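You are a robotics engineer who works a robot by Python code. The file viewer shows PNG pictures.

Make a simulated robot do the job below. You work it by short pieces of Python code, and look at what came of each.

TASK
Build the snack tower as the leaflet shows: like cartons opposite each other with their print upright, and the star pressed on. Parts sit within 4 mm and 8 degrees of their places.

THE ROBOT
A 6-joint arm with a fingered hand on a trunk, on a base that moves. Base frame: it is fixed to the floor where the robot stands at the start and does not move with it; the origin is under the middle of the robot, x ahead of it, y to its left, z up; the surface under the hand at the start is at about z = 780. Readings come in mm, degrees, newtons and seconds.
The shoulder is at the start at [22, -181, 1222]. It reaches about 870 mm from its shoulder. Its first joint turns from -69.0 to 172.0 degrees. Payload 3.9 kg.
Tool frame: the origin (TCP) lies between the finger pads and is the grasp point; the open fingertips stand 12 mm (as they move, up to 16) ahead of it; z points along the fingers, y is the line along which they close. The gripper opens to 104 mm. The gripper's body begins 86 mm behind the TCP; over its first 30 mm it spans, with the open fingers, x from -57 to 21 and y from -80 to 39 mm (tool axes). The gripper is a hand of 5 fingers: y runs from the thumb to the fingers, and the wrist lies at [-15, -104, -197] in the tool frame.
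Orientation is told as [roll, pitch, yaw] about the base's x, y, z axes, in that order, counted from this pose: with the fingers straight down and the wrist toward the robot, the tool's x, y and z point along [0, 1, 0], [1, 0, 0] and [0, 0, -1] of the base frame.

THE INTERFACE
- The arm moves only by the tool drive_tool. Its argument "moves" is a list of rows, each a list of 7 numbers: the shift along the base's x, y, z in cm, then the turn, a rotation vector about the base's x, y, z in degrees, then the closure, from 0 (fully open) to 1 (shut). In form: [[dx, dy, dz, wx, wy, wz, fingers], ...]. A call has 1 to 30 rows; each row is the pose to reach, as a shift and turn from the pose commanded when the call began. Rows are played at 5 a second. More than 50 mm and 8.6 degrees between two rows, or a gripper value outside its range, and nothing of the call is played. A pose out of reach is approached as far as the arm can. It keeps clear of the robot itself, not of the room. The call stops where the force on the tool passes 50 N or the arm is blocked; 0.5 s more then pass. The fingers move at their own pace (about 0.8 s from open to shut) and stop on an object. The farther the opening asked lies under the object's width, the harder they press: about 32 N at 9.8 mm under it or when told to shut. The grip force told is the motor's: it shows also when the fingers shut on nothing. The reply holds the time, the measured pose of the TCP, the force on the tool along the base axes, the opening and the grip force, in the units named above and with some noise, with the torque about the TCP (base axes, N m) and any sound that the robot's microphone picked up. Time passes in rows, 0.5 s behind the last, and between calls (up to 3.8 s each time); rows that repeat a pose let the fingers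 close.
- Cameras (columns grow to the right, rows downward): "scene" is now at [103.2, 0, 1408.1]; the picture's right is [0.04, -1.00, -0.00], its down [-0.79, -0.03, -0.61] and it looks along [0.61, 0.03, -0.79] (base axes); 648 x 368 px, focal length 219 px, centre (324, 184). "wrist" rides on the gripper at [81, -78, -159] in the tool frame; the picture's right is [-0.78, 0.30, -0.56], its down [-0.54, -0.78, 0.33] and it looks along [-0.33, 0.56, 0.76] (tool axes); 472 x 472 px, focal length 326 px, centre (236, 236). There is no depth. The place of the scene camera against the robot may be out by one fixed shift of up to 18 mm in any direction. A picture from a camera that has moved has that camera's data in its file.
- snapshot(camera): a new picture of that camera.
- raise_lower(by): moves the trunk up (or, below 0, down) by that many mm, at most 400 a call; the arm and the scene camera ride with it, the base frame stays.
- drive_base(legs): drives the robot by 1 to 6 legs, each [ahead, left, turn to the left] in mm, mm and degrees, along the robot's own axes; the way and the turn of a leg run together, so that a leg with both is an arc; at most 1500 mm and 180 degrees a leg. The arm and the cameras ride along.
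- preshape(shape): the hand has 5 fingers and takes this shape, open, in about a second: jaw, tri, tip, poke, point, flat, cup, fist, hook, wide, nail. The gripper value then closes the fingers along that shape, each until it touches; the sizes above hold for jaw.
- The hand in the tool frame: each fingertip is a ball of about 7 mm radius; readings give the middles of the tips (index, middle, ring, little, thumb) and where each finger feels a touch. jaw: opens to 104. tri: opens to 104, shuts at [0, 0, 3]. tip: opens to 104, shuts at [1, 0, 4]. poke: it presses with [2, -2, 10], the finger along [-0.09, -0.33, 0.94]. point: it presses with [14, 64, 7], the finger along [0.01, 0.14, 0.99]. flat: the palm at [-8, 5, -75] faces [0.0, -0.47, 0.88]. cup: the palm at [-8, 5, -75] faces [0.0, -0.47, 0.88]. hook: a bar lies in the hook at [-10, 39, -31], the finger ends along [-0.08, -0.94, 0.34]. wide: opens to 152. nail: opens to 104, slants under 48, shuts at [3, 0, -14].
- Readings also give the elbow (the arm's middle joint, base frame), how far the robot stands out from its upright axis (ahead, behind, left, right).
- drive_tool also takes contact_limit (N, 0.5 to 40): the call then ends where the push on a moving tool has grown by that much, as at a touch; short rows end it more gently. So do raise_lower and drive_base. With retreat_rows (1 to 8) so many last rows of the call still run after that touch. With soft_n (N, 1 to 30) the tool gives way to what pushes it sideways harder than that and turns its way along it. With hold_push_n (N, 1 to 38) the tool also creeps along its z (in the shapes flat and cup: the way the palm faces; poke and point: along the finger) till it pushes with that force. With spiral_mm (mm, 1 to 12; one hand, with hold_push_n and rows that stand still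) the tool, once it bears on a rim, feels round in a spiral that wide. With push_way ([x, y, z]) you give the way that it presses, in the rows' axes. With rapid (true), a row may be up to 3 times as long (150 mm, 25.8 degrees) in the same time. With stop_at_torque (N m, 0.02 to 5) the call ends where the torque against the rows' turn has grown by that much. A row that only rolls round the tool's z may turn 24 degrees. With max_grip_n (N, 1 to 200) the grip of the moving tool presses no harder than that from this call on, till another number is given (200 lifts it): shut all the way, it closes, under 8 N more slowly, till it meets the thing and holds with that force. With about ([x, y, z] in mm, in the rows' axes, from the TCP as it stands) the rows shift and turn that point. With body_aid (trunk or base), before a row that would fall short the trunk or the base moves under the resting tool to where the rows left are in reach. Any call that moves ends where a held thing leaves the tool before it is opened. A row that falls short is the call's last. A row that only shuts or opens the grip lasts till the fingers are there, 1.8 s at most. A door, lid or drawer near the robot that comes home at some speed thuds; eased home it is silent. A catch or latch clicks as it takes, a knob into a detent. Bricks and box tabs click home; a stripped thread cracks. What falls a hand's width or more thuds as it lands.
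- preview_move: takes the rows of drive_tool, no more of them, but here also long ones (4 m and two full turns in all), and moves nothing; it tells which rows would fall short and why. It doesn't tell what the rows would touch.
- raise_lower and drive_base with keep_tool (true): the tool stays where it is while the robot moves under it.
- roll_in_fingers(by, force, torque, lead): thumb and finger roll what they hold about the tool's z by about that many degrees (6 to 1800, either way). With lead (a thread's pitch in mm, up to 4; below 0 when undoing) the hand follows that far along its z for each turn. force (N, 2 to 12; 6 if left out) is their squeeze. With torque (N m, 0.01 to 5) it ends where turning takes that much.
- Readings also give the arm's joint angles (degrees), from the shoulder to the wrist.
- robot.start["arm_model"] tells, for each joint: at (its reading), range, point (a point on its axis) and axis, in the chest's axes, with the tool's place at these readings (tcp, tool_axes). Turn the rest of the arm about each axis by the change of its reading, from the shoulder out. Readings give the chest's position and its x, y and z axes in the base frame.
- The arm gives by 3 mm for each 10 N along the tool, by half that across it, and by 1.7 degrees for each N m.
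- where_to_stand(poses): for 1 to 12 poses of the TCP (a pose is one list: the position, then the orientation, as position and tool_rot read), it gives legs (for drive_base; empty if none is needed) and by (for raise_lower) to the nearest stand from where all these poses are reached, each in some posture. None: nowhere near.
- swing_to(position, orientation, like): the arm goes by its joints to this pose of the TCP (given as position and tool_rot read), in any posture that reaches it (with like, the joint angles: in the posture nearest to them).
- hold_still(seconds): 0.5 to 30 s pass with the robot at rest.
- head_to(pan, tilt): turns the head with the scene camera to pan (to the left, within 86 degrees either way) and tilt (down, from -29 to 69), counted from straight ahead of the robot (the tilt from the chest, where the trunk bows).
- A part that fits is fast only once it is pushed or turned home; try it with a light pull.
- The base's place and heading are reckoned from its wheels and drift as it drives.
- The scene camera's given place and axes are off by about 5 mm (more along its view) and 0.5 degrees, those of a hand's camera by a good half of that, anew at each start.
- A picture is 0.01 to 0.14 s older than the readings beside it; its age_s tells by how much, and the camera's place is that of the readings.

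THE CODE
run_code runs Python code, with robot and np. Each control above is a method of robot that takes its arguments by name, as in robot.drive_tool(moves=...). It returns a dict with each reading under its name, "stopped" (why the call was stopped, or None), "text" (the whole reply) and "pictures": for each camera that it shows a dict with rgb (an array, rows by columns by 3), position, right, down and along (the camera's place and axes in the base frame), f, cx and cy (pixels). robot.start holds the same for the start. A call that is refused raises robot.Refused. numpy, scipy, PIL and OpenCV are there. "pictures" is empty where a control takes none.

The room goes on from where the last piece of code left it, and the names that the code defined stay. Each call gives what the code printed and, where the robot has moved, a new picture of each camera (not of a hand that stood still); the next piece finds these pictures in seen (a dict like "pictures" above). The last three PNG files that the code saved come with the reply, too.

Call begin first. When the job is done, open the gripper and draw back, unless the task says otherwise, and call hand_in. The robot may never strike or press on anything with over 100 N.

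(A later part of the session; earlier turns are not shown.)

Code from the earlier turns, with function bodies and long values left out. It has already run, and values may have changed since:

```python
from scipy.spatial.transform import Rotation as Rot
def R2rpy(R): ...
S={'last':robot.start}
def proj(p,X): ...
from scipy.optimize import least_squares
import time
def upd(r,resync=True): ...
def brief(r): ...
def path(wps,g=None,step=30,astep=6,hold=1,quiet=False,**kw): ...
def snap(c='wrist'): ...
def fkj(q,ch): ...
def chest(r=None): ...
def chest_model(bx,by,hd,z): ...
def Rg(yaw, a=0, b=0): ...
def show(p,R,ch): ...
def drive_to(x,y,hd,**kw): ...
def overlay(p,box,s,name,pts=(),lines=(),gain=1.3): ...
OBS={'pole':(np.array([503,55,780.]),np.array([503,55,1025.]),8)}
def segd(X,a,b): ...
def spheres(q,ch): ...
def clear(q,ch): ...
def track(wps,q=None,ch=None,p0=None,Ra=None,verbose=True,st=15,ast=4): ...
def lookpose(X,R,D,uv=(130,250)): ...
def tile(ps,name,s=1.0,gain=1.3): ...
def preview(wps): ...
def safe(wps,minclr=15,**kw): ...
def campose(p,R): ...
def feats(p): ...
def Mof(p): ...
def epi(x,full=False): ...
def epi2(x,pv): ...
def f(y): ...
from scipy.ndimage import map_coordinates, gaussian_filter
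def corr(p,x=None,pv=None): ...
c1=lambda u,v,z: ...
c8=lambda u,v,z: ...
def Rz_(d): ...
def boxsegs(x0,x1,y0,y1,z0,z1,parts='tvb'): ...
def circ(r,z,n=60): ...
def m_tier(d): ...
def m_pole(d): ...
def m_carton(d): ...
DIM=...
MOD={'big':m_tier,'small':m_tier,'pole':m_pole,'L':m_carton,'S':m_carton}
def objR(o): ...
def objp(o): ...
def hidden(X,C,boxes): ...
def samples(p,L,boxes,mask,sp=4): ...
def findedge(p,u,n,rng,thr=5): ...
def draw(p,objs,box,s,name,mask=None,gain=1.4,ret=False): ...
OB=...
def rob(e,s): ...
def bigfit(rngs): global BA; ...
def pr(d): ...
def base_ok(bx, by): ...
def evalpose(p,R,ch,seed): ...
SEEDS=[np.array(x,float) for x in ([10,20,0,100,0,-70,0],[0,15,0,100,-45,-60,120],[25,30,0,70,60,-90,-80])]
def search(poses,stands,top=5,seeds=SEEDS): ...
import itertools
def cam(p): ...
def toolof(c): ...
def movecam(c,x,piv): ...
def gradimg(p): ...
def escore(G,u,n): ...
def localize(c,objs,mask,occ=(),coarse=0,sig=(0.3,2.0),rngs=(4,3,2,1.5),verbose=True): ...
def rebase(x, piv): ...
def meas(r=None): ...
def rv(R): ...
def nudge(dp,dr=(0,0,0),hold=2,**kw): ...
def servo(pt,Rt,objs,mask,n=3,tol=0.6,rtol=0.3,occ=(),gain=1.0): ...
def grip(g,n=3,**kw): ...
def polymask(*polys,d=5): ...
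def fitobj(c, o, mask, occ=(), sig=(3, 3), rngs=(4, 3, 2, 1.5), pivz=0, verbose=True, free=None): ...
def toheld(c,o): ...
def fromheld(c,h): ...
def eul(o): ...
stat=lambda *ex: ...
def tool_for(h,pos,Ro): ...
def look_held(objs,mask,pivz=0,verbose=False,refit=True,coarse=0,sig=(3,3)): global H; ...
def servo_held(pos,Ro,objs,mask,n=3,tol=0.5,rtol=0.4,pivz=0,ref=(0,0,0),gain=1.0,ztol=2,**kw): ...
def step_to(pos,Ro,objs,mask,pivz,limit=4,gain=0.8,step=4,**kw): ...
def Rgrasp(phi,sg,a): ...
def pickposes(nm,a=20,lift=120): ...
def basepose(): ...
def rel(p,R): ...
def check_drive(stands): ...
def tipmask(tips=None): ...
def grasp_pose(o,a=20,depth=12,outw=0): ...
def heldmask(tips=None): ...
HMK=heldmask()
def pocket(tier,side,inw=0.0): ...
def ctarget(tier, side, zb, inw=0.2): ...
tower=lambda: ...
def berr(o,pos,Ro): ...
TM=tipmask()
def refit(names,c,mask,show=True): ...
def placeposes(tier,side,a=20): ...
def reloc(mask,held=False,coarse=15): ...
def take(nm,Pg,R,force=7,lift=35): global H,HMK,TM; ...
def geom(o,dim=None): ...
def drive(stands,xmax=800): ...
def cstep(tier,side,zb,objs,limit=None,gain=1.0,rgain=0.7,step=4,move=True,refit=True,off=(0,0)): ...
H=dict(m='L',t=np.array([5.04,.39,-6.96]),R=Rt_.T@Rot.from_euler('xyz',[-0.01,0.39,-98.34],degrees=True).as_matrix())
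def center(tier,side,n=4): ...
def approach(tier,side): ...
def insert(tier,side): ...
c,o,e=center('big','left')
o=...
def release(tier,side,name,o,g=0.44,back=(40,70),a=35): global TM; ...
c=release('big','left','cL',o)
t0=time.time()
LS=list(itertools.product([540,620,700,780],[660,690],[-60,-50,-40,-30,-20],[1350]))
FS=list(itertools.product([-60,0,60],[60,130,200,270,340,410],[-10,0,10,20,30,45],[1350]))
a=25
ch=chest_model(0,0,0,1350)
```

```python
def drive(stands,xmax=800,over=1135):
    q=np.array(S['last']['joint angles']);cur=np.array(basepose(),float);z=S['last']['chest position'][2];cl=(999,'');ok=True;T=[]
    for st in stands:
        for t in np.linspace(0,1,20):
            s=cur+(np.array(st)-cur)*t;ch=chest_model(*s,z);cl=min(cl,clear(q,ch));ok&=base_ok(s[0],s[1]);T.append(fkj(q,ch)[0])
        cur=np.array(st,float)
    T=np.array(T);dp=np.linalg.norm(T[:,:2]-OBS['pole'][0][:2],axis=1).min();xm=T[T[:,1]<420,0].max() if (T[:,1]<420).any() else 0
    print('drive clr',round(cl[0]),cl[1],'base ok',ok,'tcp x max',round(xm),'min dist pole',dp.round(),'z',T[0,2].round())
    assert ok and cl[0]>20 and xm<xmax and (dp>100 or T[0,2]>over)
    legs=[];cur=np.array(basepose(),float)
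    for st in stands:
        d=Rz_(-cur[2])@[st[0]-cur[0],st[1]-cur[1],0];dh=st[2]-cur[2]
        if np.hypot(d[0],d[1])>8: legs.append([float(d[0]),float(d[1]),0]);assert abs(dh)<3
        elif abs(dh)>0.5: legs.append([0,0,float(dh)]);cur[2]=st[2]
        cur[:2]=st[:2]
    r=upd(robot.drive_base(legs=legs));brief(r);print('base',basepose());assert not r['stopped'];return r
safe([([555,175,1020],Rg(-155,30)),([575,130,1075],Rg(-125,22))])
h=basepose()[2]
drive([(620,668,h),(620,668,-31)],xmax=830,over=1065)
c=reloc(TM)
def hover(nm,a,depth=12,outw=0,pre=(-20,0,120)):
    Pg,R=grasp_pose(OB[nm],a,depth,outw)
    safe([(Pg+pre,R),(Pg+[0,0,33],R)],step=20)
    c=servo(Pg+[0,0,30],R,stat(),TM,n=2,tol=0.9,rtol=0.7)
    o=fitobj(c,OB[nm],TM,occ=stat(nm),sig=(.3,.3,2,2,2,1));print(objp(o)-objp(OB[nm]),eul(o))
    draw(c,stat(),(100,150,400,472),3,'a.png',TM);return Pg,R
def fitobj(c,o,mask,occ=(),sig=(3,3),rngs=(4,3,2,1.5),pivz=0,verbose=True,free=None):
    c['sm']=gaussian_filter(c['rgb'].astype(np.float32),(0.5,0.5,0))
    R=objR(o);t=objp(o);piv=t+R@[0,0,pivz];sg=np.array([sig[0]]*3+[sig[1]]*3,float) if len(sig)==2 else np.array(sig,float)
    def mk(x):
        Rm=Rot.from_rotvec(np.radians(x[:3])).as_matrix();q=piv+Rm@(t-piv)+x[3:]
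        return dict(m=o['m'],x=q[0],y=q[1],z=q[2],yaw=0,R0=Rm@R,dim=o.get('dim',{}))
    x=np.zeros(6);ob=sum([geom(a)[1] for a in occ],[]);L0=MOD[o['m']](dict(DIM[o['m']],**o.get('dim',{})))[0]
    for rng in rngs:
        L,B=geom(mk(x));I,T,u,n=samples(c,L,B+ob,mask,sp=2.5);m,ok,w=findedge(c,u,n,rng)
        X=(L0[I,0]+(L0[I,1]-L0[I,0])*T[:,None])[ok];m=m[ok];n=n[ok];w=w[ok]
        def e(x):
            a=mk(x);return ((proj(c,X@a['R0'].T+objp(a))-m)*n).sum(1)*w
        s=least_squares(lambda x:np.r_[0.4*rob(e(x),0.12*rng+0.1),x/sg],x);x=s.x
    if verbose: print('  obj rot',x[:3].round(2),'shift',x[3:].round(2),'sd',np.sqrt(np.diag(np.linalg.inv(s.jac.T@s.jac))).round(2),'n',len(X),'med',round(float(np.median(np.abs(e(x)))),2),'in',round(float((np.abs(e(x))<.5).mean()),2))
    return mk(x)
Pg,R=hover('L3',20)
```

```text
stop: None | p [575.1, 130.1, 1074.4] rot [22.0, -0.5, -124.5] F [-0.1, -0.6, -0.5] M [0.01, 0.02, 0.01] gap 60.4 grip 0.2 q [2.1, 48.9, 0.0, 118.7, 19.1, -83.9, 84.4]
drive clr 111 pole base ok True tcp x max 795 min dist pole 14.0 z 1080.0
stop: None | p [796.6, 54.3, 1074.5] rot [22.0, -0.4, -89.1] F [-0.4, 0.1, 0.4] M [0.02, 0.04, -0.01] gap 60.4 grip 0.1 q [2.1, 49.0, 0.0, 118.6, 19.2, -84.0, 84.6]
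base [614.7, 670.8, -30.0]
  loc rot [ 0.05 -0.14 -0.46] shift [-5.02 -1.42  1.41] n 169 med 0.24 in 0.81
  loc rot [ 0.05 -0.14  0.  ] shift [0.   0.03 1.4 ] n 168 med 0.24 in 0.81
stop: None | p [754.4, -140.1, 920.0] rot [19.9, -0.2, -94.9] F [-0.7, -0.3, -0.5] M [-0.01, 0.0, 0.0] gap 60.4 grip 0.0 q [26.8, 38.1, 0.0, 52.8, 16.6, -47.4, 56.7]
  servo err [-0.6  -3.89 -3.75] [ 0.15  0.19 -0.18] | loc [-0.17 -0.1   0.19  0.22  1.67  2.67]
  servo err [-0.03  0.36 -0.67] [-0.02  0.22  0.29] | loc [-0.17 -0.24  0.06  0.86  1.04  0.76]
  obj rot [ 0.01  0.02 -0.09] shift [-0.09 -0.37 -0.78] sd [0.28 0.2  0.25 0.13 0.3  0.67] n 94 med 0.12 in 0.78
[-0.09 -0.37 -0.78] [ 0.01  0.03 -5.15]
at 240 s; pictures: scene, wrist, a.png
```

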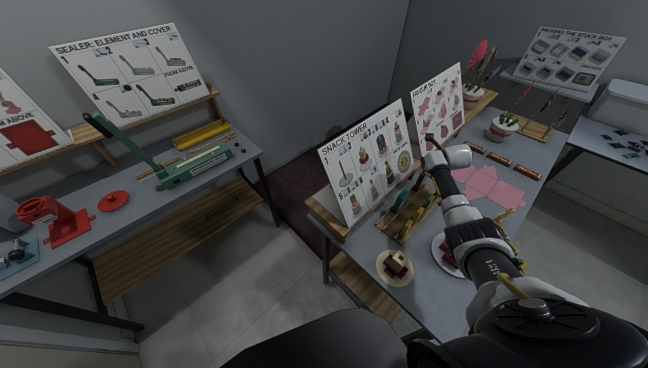

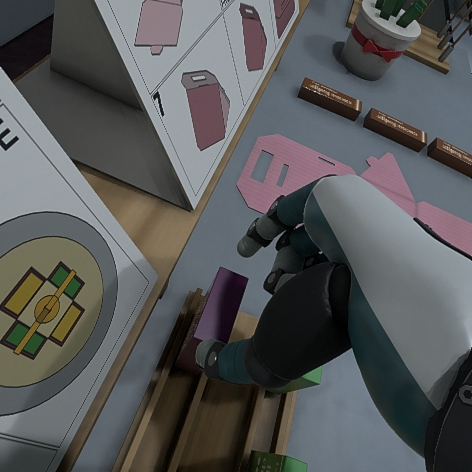

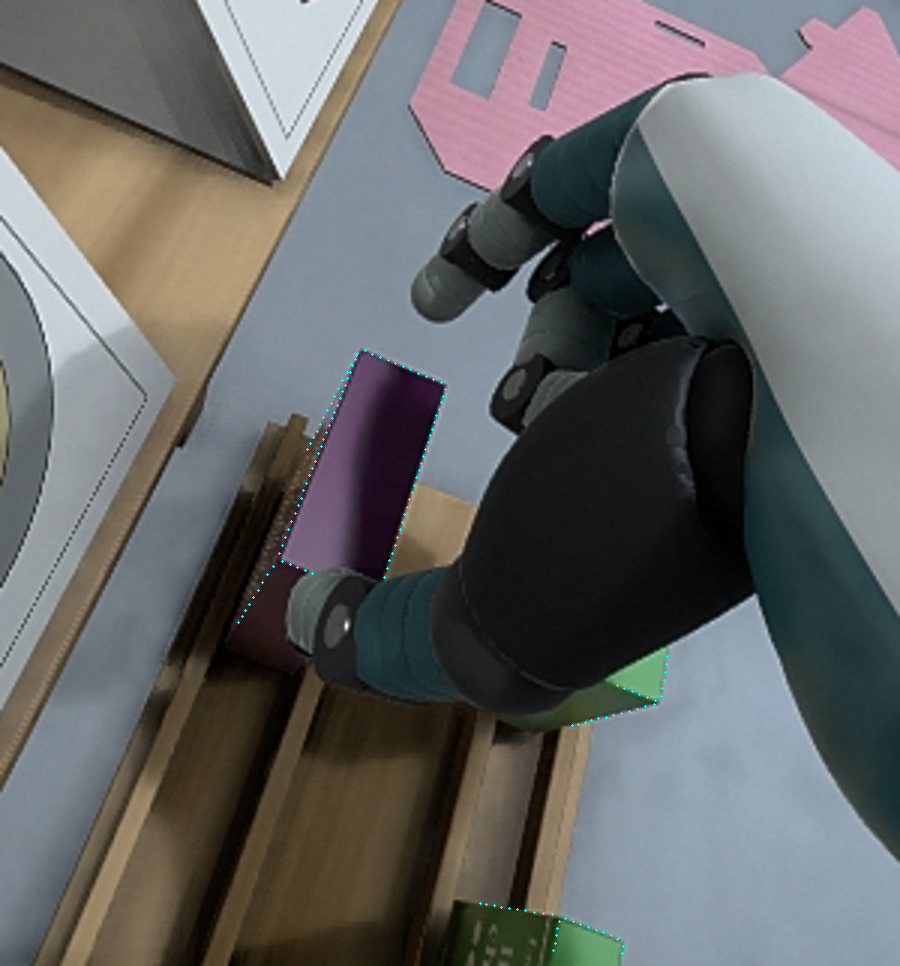

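```python
def take(nm,Pg,R,force=7,lift=35):
    global H,HMK,TM
    r=nudge([0,0,-30],step=5,contact_limit=2.5,quiet=True);assert not r['stopped']
    c=servo(Pg,R,stat(),TM,n=1,tol=1.3,rtol=0.8)
    r=grip(1.0,4,max_grip_n=force);print('gap',r['finger_gap'],r['grip_force'],r.get('touch'),r.get('mean force'))
    HMK=heldmask()
    c,x,piv=localize(cam(snap()),stat(),tipmask());ob=OB.pop(nm)
    o=fitobj(c,ob,HMK,occ=stat(),sig=(.7,.7,1.5,2,2,1),pivz=-12);H=toheld(c,o);print(objp(o),eul(o),H['t'])
    r=nudge([0,0,lift],step=6,hold=4,quiet=True);print('weight',r.get('mean force'))
    inhand()
def inhand(sig=(1.5,1),rngs=(3,2,1.5)):
    global H
    c=cam(snap());o=fitobj(c,fromheld(c,H),HMK,pivz=-12,sig=sig,rngs=rngs);H=toheld(c,o);print('in hand',H['t'],eul(o))
    draw(c,[o],(150,210,300,410),5,'a.png',HMK,gain=2)
take('L3',Pg,R)
```

```text
servo err [-1.66  1.6  -1.34] [-0.15  0.27  0.16] | loc [-0.08 -0.13  0.15  0.44  1.99  2.16]
  servo err [-0.01 -0.27  0.15] [-0.21 -0.15 -0.08] | loc [-0.18 -0.22  0.21  0.93  0.54  1.53]
gap 46.5 7.2 [[-0.5, 24.9, 3.7], None, None, None, [-0.3, -26.4, 2.7]] [-0.03, -0.03, 0.12]
  loc rot [-0.1  -0.22  0.15] shift [1.3  0.61 1.95] n 137 med 0.18 in 0.88
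  obj rot [-0.24  0.26  0.03] shift [-0.11 -0.25 -0.38] sd [0.48 0.19 0.18 0.12 0.32 0.57] n 118 med 0.08 in 0.89
[ 756.97 -143.07  895.24] [-0.26  0.24 -5.03] [ 3.71  0.55 -7.43]
weight [-0.42, -0.12, -0.62]
  obj rot [ 0.28 -0.01 -0.17] shift [0.12 0.19 0.13] sd [0.15 0.09 0.15 0.08 0.19 0.45] n 161 med 0.09 in 0.92
in hand [ 3.85  0.41 -7.51] [ 0.05  0.39 -5.39]
at 246 s; pictures: scene, wrist, a.png
```

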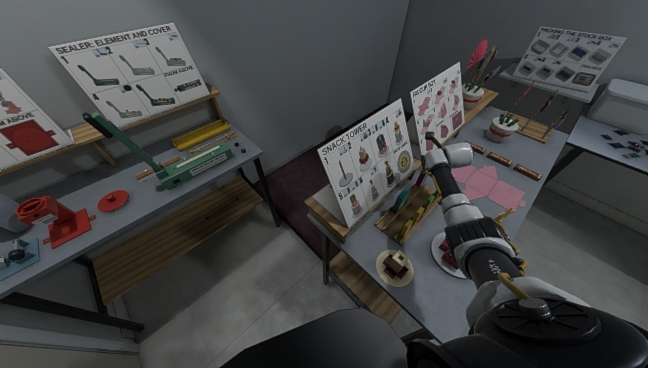

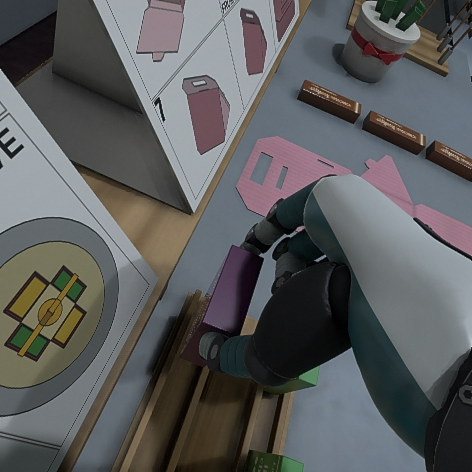

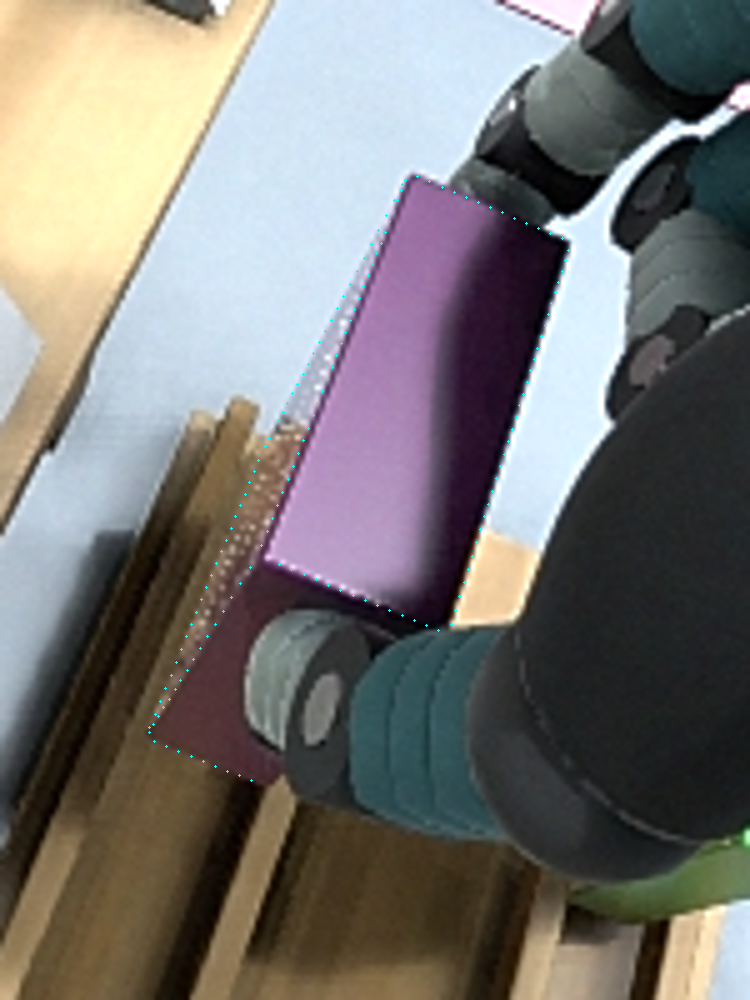

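```python
safe([(np.r_[S['p'][:2]+[-10,0],1040],S['R']),rel([510,-490,1150],Rg(-45,20))],step=22)
h=basepose()[2]
drive([(35,675,h),(35,675,-8),(35,400,-8)],xmax=830)
pos,Ro=ctarget('big','right',65);pt,Rt=tool_for(H,pos,Ro)
safe([(pt+[-10,-70,110],Rt)],step=22)
inhand()
c=reloc(HMK,True,coarse=24)
draw(c,stat()+[fromheld(c,H)],(0,100,350,472),3,'b.png',HMK,gain=1.7);
```

```text
stop: None | p [812.4, -5.5, 1150.7] rot [20.4, 0.0, -74.9] F [-0.6, -0.4, -0.6] M [-0.03, -0.01, 0.03] gap 46.4 grip 6.7 q [18.7, 56.6, 0.0, 106.6, 39.5, -82.1, 63.1]
drive clr 173 pole base ok True tcp x max 815 min dist pole 50.0 z 1155.0
stop: None | p [496.4, -155.0, 1150.1] rot [19.9, 0.0, -52.0] F [-0.5, -1.0, -0.7] M [0.0, 0.0, 0.0] gap 46.5 grip 7.2 q [19.2, 56.1, 0.0, 106.4, 39.0, -82.8, 62.6]
base [52.8, 390.4, -6.9]
stop: None | p [505.9, -57.1, 1072.4] rot [20.1, 0.1, -7.7] F [0.0, -0.2, -0.6] M [-0.01, 0.01, 0.02] gap 46.5 grip 7.2 q [16.9, 49.8, 0.0, 102.3, 62.5, -74.3, 18.5]
  obj rot [-0.1  -0.13  0.03] shift [-0.07  0.03  0.07] sd [0.08 0.12 0.14 0.18 0.09 0.47] n 160 med 0.08 in 0.92
in hand [ 3.91  0.3  -7.56] [ 0.03  0.03 82.14]
  loc rot [ 0.05 -0.09 -0.25] shift [-5.38 -8.28  0.24] n 703 med 0.21 in 0.77
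  loc rot [ 0.05 -0.09 -0.  ] shift [ 0.01 -0.    0.25] n 709 med 0.21 in 0.77
at 261 s; pictures: scene, wrist, a.png, b.png
```

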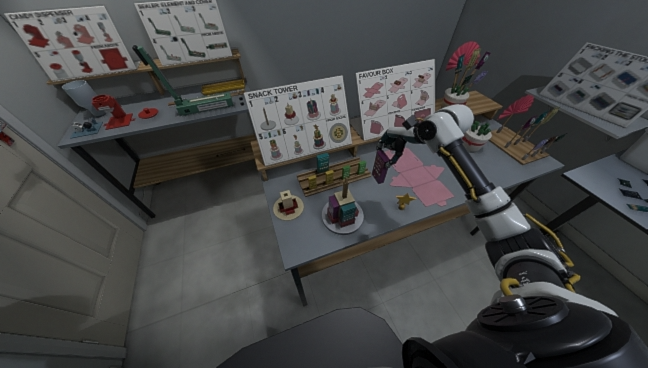

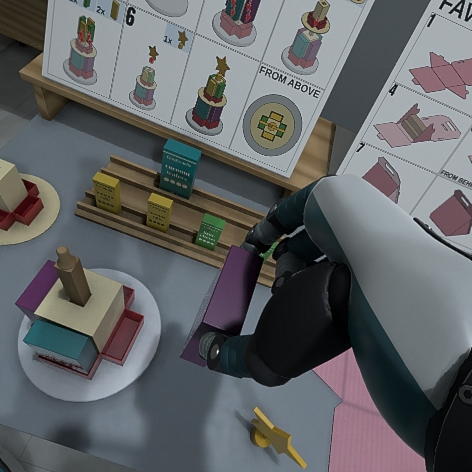

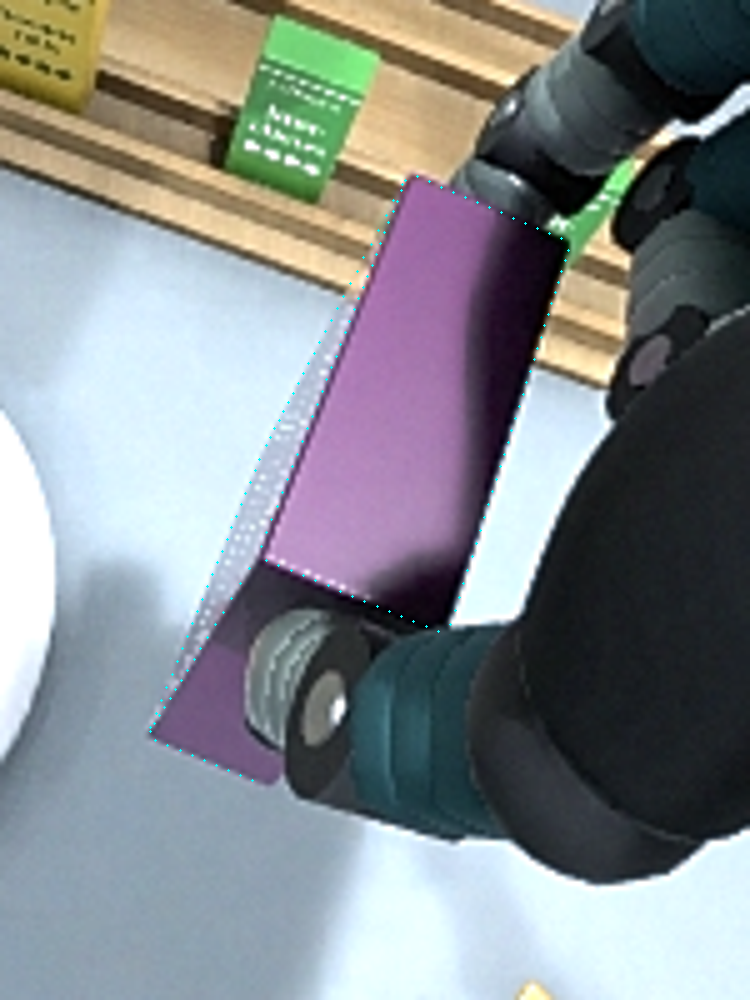

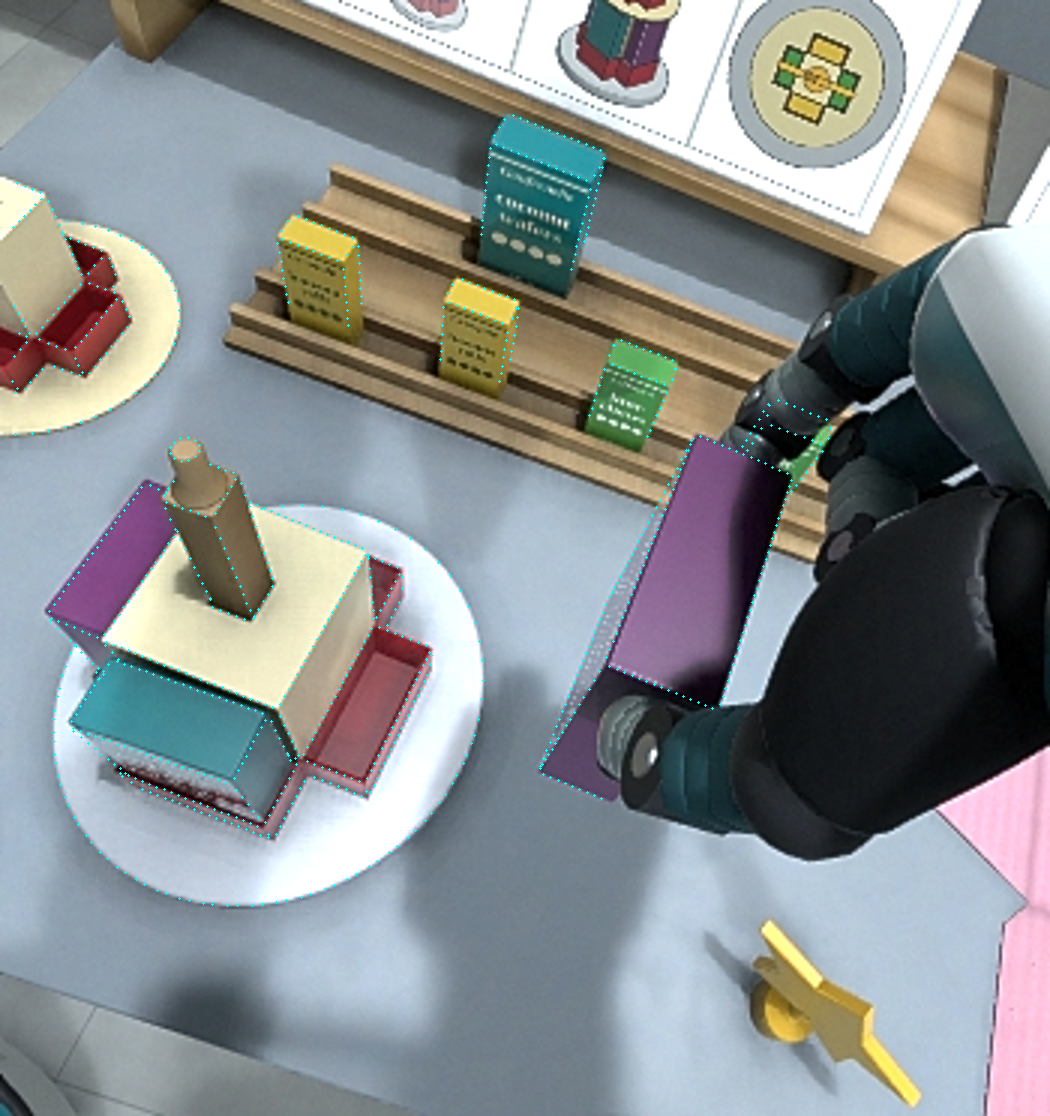

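```python
STARV=[c]
refit(['big','cF','cL'],c,HMK)
def bring(tier,side,out0=35,up0=35):
    pos,Ro=ctarget(tier,side,DIM[tier]['ph']+30);pt,Rt=tool_for(H,pos,Ro);out=Ro@[-1,0,0]
    safe([(pt+out0*out+[0,0,up0],Rt),(pt+9*out,Rt)],step=18)
    c,o,x=look_held(stat(),HMK,refit=False,verbose=True)
    b=fitobj(c,OB[tier],HMK,occ=[o]+stat(tier),sig=(.1,.1,3,2,2,.5),verbose=False);print('tier moved',objp(b)-objp(OB[tier]),eul(b)[2]-OB[tier]['yaw'])
bring('big','right')
e=approach('big','right')
```

```text
big [525.23  62.11 797.12] [-0.1   0.07 -7.5 ] moved [-0.38 -0.31  0.12]
cF [484.84  68.62 904.97] [-0.37 -0.18 -5.85] moved [ 0.77  1.08 -0.58]
cL [531.09 103.31 904.71] [ -0.08   0.13 -97.92] moved [1.54 0.71 0.69]
stop: None | p [518.2, 12.0, 960.8] rot [20.3, 0.4, -7.2] F [-0.4, 0.1, -0.5] M [0.03, -0.01, -0.02] gap 46.5 grip 7.1 q [12.3, 30.2, 0.0, 99.4, 44.9, -71.3, 12.2]
  loc rot [-0.03 -0.08  0.05] shift [-1.09 -0.61  1.63] n 884 med 0.18 in 0.87
tier moved [-0.14  0.1   0.11] 0.00993979944248835
  bottom err (in,along,z) [  8.76  -0.4  -13.59] rot [-0.04  0.03 -0.14] -> None F [0.02, -0.1, -0.71]
  bottom err (in,along,z) [ 3.13 -0.09 -7.42] rot [-0.05  0.06 -0.14] -> None F [-0.19, -0.16, -0.38]
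  bottom err (in,along,z) [ 0.86  1.54 -5.06] rot [-0.06  0.12  0.35] -> None F [0.14, 0.23, -0.05]
  bottom err (in,along,z) [ 0.16  0.11 -1.53] rot [-0.08  0.18 -0.1 ]
at 268 s; pictures: scene, wrist, a.png
```

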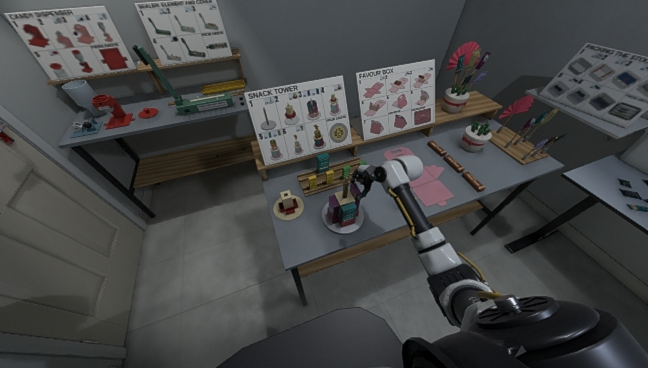

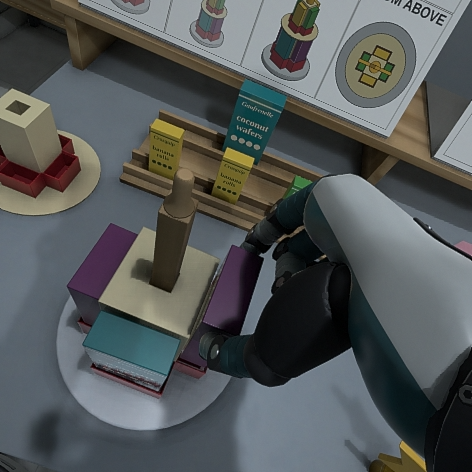

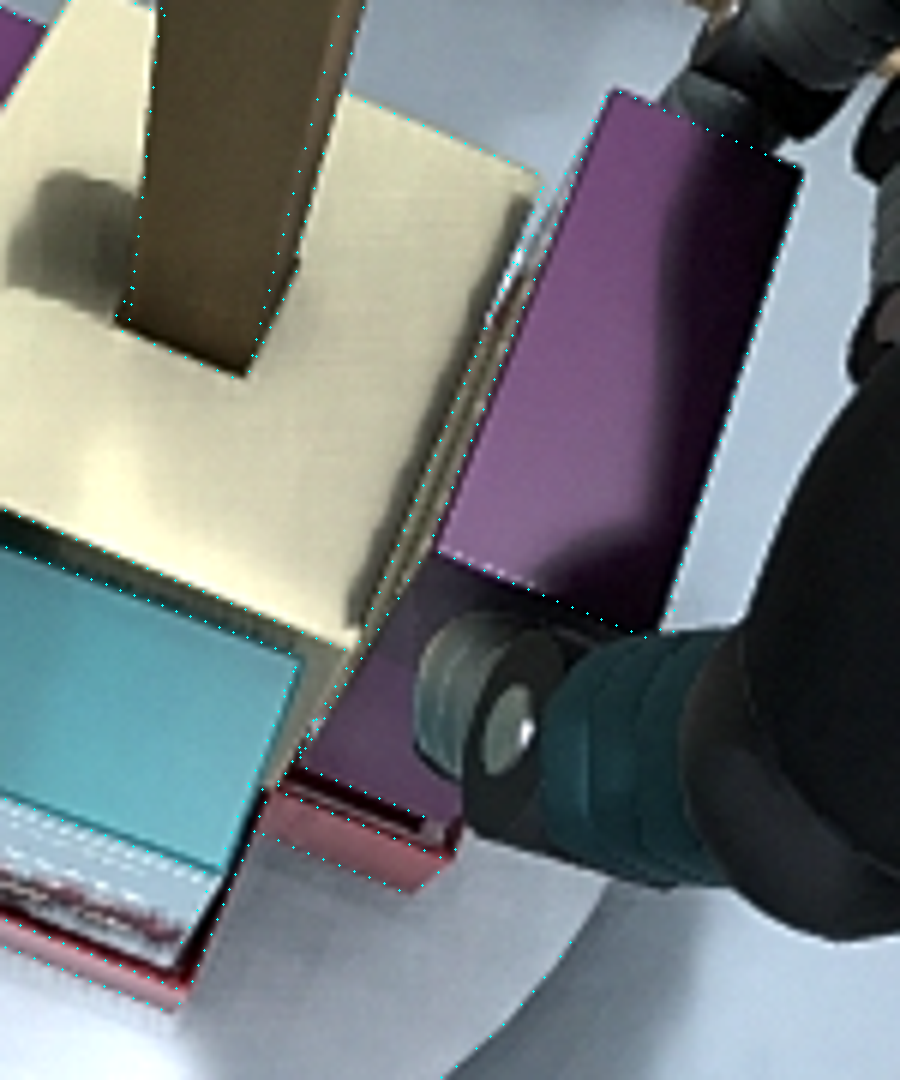

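```python
_path=path
def path(wps,g=None,step=30,astep=6,hold=1,quiet=False,**kw):
    import io,contextlib
    if 'contact_limit' in kw:
        with contextlib.redirect_stdout(io.StringIO()): r=_path(wps,g,step,astep,hold,True,**kw)
        if not quiet: brief(r)
        if 'out of reach' in r['text']: print(r['text'])
        return r
    return _path(wps,g,step,astep,hold,quiet,**kw)
o=insert('big','right')
```

```text
bottom err (in,along,z) [  0.16   0.11 -11.53] rot [-0.08  0.18 -0.1 ] -> None F [0.19, -0.15, -0.11]
  bottom err (in,along,z) [  0.4   -1.62 -19.49] rot [-0.02  0.17 -0.14] -> None F [0.08, 0.01, -0.2]
  bottom err (in,along,z) [  0.01  -0.67 -12.5 ] rot [-0.1   0.17 -0.14] -> stopped in row 9: the force on the tool changed by as much as was asked; the commanded pose now lies on the row's line, as far along as the tool got F [-0.6, -1.2, -0.1]
  bottom err (in,along,z) [-1.34 -0.33 -2.18] rot [-0.12  0.15 -0.16] 
top [519.94  22.76 905.18] rel 108.18162510644584
F [0.05, -0.44, 0.06]
at 275 s; pictures: scene, wrist, a.png
```

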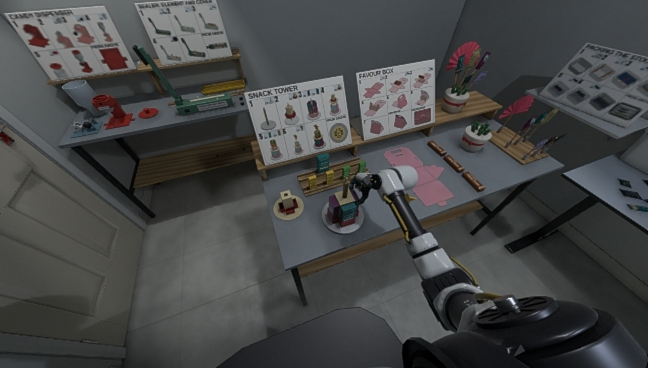

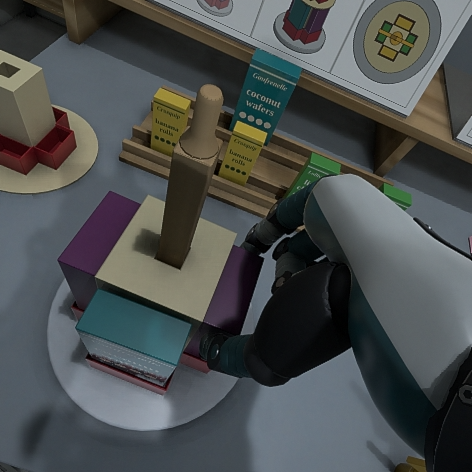

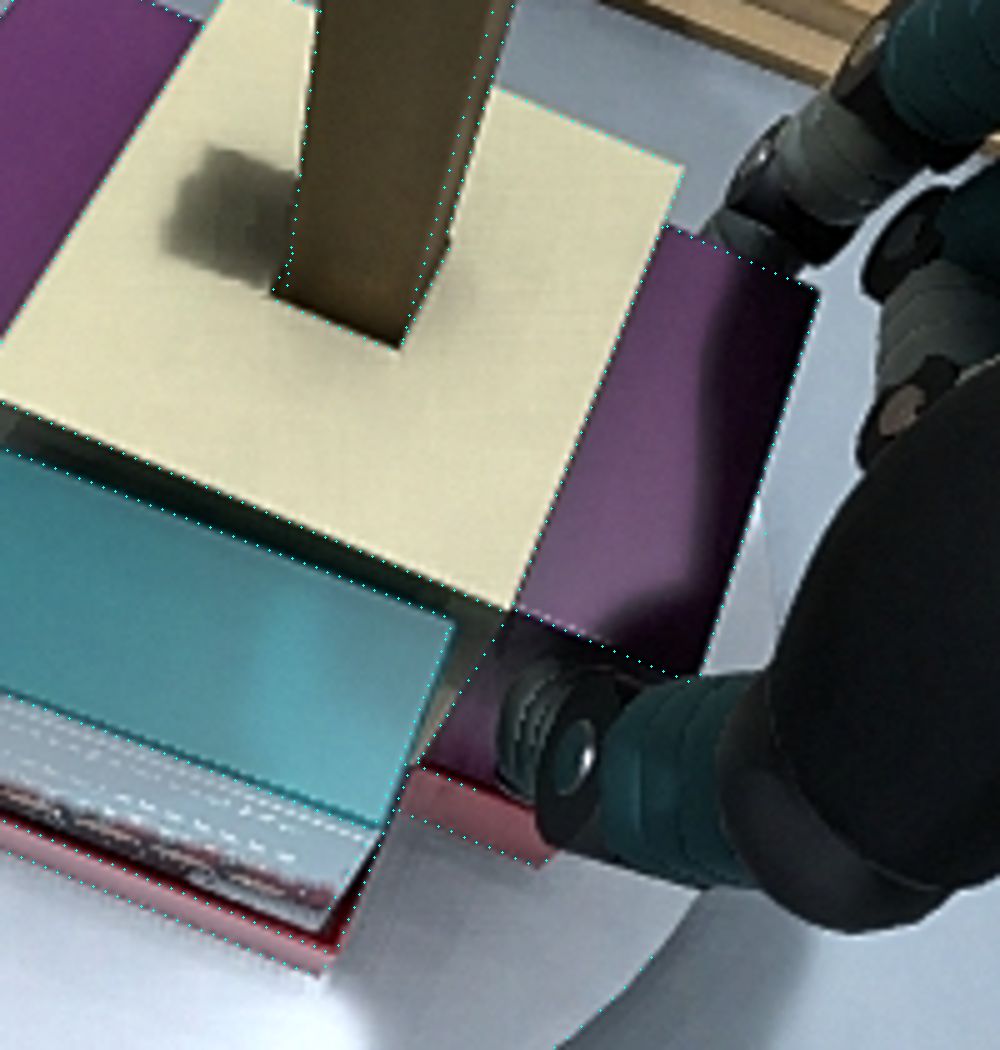

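```python
c=release('big','right','cR',o);STARV.append(c)
safe([([540,-50,1080],Rg(-30,25)),([560,-40,1080],Rg(-70,22))])
bx,by,h=basepose()
drive([(55,340,h),(55,340,30)],xmax=830,over=1065)
Pg,R=grasp_pose(OB['L1'],20)
safe([(Pg+[-60,40,170],R)],step=22)
c=reloc(TM)
Pg,R=hover('L1',20)
```

```text
gap 58.5
stop: None | p [513.4, -17.4, 966.2] rot [34.8, 0.1, -7.5] F [0.3, 0.2, -0.3] M [-0.02, -0.05, 0.01] gap 58.5 grip 0.1 q [12.5, 40.6, 0.0, 90.0, 70.7, -63.3, 8.3]
  loc rot [ 0.06 -0.06  0.01] shift [-0.67 -1.    1.19] n 836 med 0.17 in 0.91
big [525.03  61.88 797.27] [-0.11  0.1  -7.47] moved [-0.2  -0.23  0.27]
cR [520.23  21.82 904.72] [ 0.01 -0.79 82.4 ] moved [ 0.36  0.34 -0.46]
stop: None | p [558.7, -41.5, 1079.2] rot [21.6, -0.2, -70.1] F [0.5, 0.6, 0.4] M [0.01, 0.0, -0.02] gap 58.5 grip 0.1 q [27.3, 13.7, 0.0, 100.2, -10.4, -92.1, 64.1]
drive clr 126 pole base ok True tcp x max 717 min dist pole 103.0 z 1083.0
stop: None | p [721.3, 302.7, 1079.4] rot [21.6, -0.2, -32.5] F [-0.2, -0.8, -0.9] M [0.02, -0.02, 0.0] gap 58.5 grip 0.0 q [27.3, 13.7, 0.0, 100.2, -10.4, -92.1, 64.0]
base [57.3, 339.6, 30.5]
stop: None | p [714.3, 64.8, 1056.3] rot [20.1, -0.1, -94.9] F [-0.2, -0.2, -0.4] M [-0.03, 0.0, 0.0] gap 58.5 grip 0.0 q [24.3, 33.6, 0.0, 86.8, -12.1, -111.9, 112.9]
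  loc rot [-0.29  0.18 -0.57] shift [-2.41 -7.13  0.35] n 413 med 0.35 in 0.69
  loc rot [-0.29  0.17  0.  ] shift [-0.01 -0.02  0.37] n 411 med 0.35 in 0.69
stop: None | p [774.9, 31.7, 917.9] rot [19.9, 0.0, -94.4] F [0.4, 0.3, 0.1] M [0.0, 0.0, 0.01] gap 58.5 grip 0.0 q [32.4, 28.7, 0.0, 47.7, -17.7, -80.0, 118.8]
  servo err [ 2.81  0.13 -3.12] [-0.2  -0.03  0.01] | loc [-0.04 -0.08  0.18 -0.82  1.43  1.24]
  servo err [ 0.28 -0.78  0.94] [-0.19 -0.04  0.03] | loc [-0.1  -0.07  0.12 -1.45 -0.41  1.94]
  servo err [-0.64 -0.36 -0.83] [ 0.27 -0.05  0.05] | loc [-0.05 -0.    0.15 -0.65  0.15  2.65]
  obj rot [0.05 0.17 0.01] shift [-0.14 -0.47 -0.88] sd [0.28 0.21 0.24 0.12 0.31 0.66] n 95 med 0.13 in 0.83
[-0.14 -0.47 -0.88] [ 0.04  0.17 -4.43]
at 291 s; pictures: scene, wrist, a.png
```

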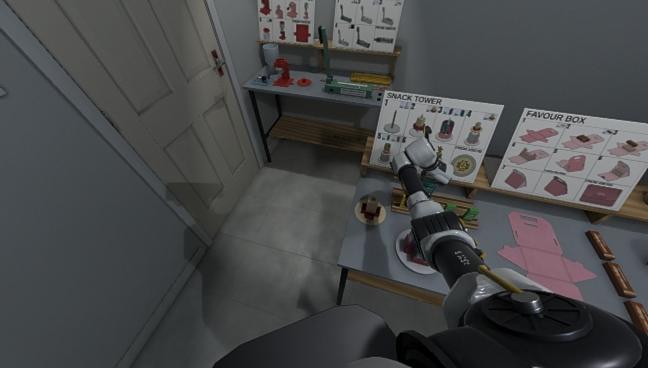

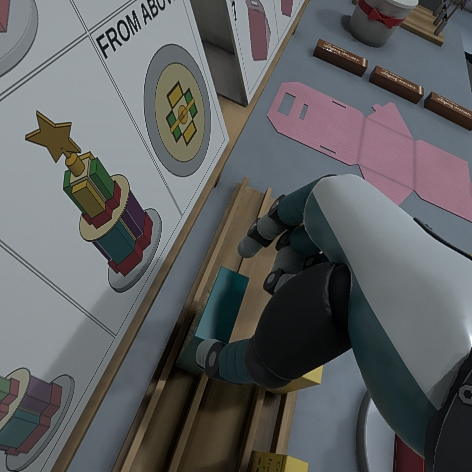

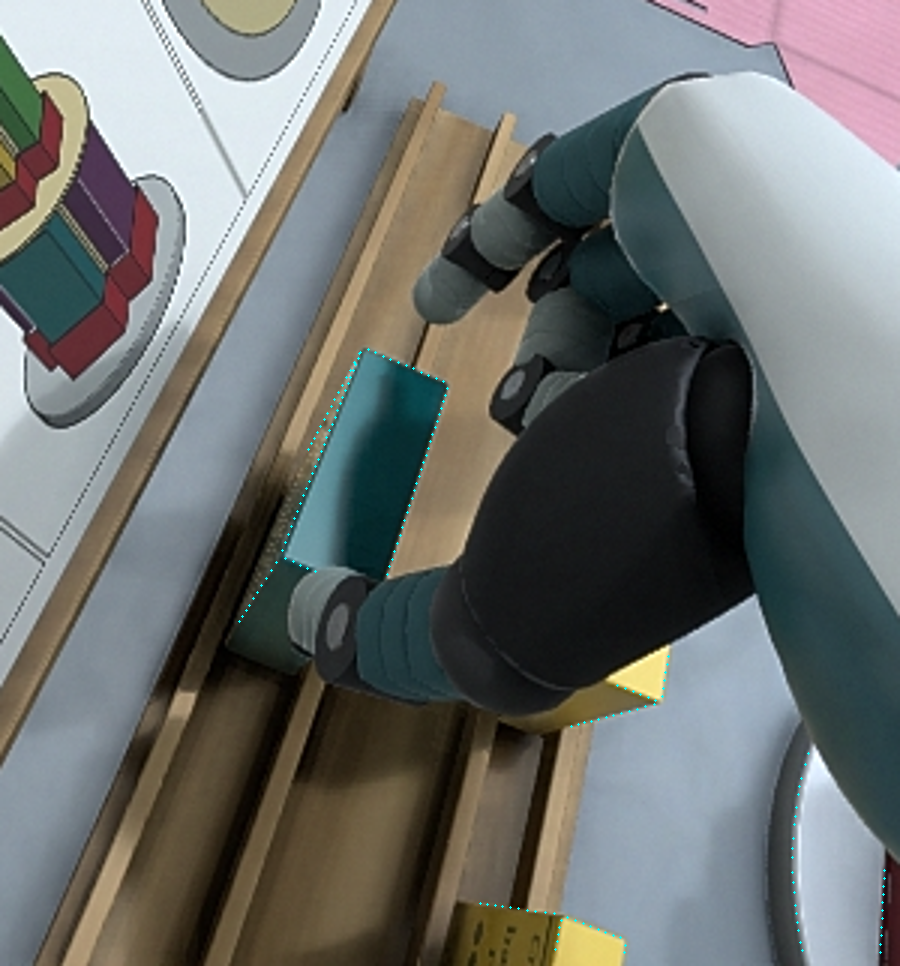

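```python
take('L1',Pg,R)
pos,Ro=ctarget('big','back',65);pt,Rt=tool_for(H,pos,Ro);print(pt,R2rpy(Rt))
W0=[(np.r_[S['p'][:2]+[-10,0],1035],S['R']),([700,130,1050],Rg(-45,20))]
q,*_=track(W0)
ch=chest_model(55,140,30,1350);p0,Ra=fkj(q,ch)[:2]
track([([660,-20,1040],Rg(20,20)),([620,40,1020],Rt),(pt+[35,-4,35],Rt),(pt+[9,0,0],Rt),(pt-[0,0,63],Rt)],q=q,ch=ch,p0=p0,Ra=Ra);
```

```text
servo err [-0.74 -0.32 -1.85] [ 0.42  0.2  -0.01] | loc [-0.08 -0.25  0.12 -1.14  0.52  1.81]
  servo err [ 0.74 -0.03 -0.05] [-0.2   0.04 -0.08] | loc [-0.15 -0.28  0.17 -1.04  1.19  1.94]
gap 45.1 7.2 [[0.5, 24.9, 3.9], None, None, None, [0.1, -28.2, 2.9]] [-0.08, -0.1, 0.06]
  loc rot [-0.24 -0.14  0.1 ] shift [-1.38  1.01  1.54] n 149 med 0.19 in 0.83
  obj rot [0.11 0.35 0.61] shift [-0.22 -0.4  -0.9 ] sd [0.47 0.2  0.18 0.11 0.32 0.56] n 121 med 0.08 in 0.91
[779.09  31.97 894.71] [ 0.08  0.36 -3.84] [ 4.82  0.14 -6.86]
weight [-0.12, 0.18, -0.54]
  obj rot [ 0.79 -0.19 -0.2 ] shift [0.08 0.32 0.45] sd [0.13 0.08 0.16 0.08 0.18 0.43] n 166 med 0.11 in 0.91
in hand [ 4.99 -0.02 -7.28] [ 1.12  0.34 -4.17]
[570.09  62.11 957.95] [20.1  -0.8  82.66]
  trk [ 770.   32. 1035.] [ 33.  34.  66. -13. -98. 110.] err 0.2 margin 17.3 sv 61.8 clr 47 pole
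  trk [ 700.  130. 1050.] [  3.  49. 110.  14. -87.  93.] err 0.2 margin 17.0 sv 48.3 clr 47 pole
  trk [ 660.  -20. 1040.] [-22.  86. 108.  75. -29.  38.] err 52.2 margin 30.4 sv 0.2 clr 138 pole
  trk [ 620.   40. 1020.] [  26.   44.   82.   85. -100.  -40.] err 52.2 margin 14.9 sv 0.2 clr 135 pole
  trk [605.  58. 993.] [ 22.  42.  85.  83. -97. -39.] err 52.2 margin 14.9 sv 0.2 clr 104 pole
  trk [579.  62. 958.] [ 16.  41.  89.  82. -93. -40.] err 52.2 margin 14.9 sv 0.2 clr 65 pole
  trk [570.  62. 895.] [ 14.  36.  82.  77. -90. -48.] err 52.2 margin 14.9 sv 0.2 clr 50 pole
at 298 s; pictures: scene, wrist, a.png
```

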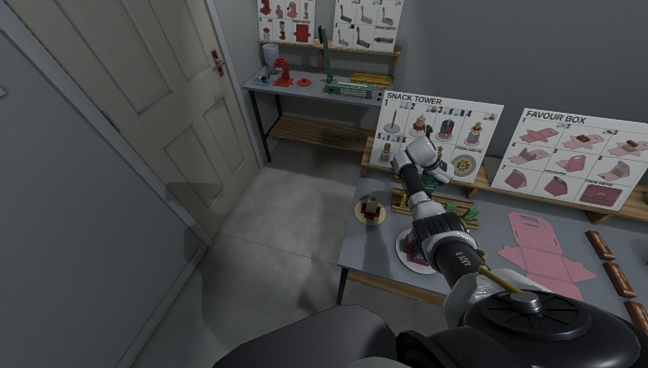

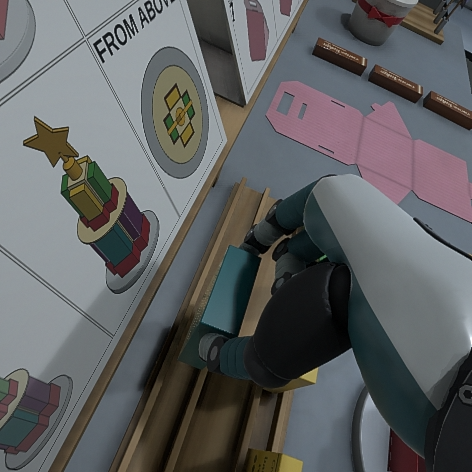

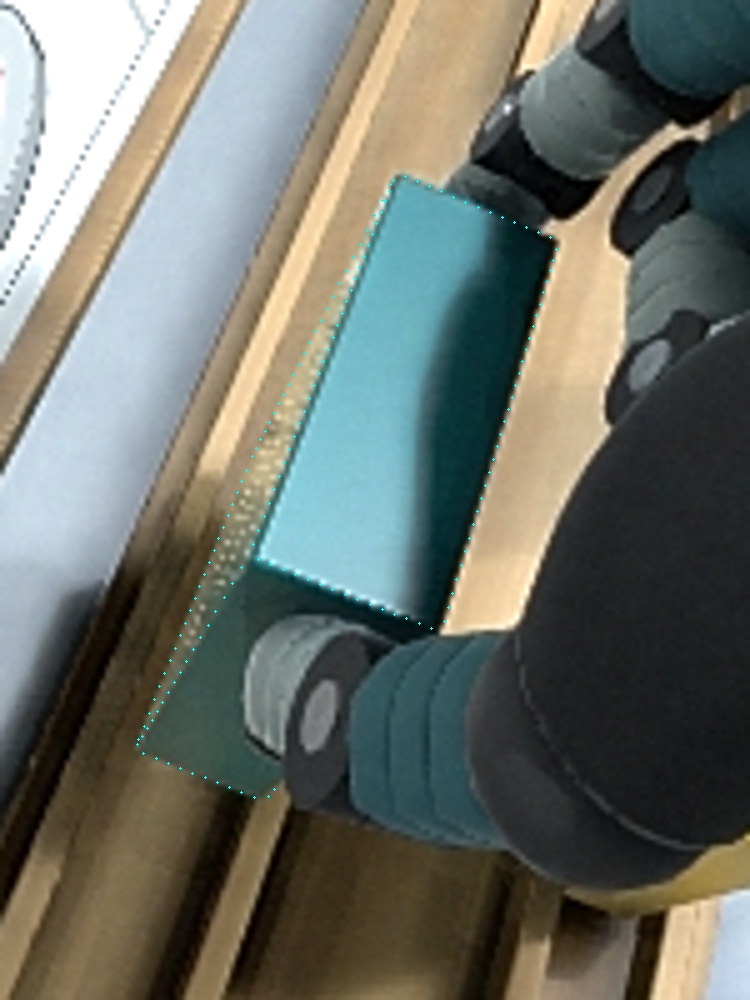

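```python
W0=[(np.r_[S['p'][:2]+[-10,0],1035],S['R']),([720,200,1045],Rg(-50,20)),([690,285,1040],Rg(10,20)),([665,285,1035],Rt)]
q,*_=track(W0)
p0,Ra=fkj(q,ch)[:2];print(p0)
track([(pt+[35,-4,35],Rt)],q=q,ch=ch,p0=p0,Ra=Ra);
safe(W0,step=22)
drive([(55,140,30.5)],xmax=830)
inhand()
c=reloc(HMK,True,coarse=15)
draw(c,stat()+[fromheld(c,H)],(0,100,350,472),3,'b.png',HMK,gain=1.7);
```

```text
trk [ 770.   32. 1035.] [ 33.  34.  66. -13. -98. 110.] err 0.2 margin 17.3 sv 61.8 clr 47 pole
  trk [ 720.  200. 1045.] [ 20.  25.  99.  -8. -94.  82.] err 0.2 margin 16.8 sv 61.8 clr 47 pole
  trk [ 690.  285. 1040.] [ 15.  36. 106.  36. -76.  37.] err 0.2 margin 16.8 sv 61.8 clr 47 pole
  trk [ 665.  285. 1035.] [  41.   34.   69.   71. -106.  -42.] err 0.2 margin 9.0 sv 61.7 clr 47 pole
[ 663.28   88.1  1038.99]
  trk [605.  58. 993.] [ 22.  42.  85.  83. -97. -39.] err 0.0 margin 10.0 sv 64.4 clr 104 pole
stop: None | p [664.6, 287.7, 1034.1] rot [20.3, -1.0, 82.8] F [-0.5, -0.2, -0.1] M [0.02, -0.02, 0.03] gap 46.3 grip 7.0 q [40.0, 34.0, 0.0, 70.8, 72.1, -105.8, -41.7]
drive clr 90 pole base ok True tcp x max 663 min dist pole 136.0 z 1037.0
stop: None | p [662.5, 86.6, 1034.2] rot [20.2, -1.2, 82.8] F [0.1, -1.0, -0.6] M [0.0, 0.0, 0.02] gap 46.3 grip 7.2 q [40.0, 33.8, 0.0, 71.1, 71.9, -105.8, -41.3]
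base [53.2, 140.9, 30.3]
  obj rot [ 0.18 -0.56 -0.3 ] shift [-0.28 -0.7   0.63] sd [0.12 0.11 0.15 0.08 0.18 0.45] n 162 med 0.13 in 0.88
in hand [ 5.5  -0.78 -7.78] [ -0.39   0.45 172.9 ]
  loc rot [ 0.12  0.32 -0.08] shift [-1.38 -1.59  0.6 ] n 560 med 0.18 in 0.84
  loc rot [ 0.12  0.33 -0.  ] shift [ 0.02 -0.01  0.59] n 562 med 0.18 in 0.84
at 310 s; pictures: scene, wrist, a.png, b.png
```

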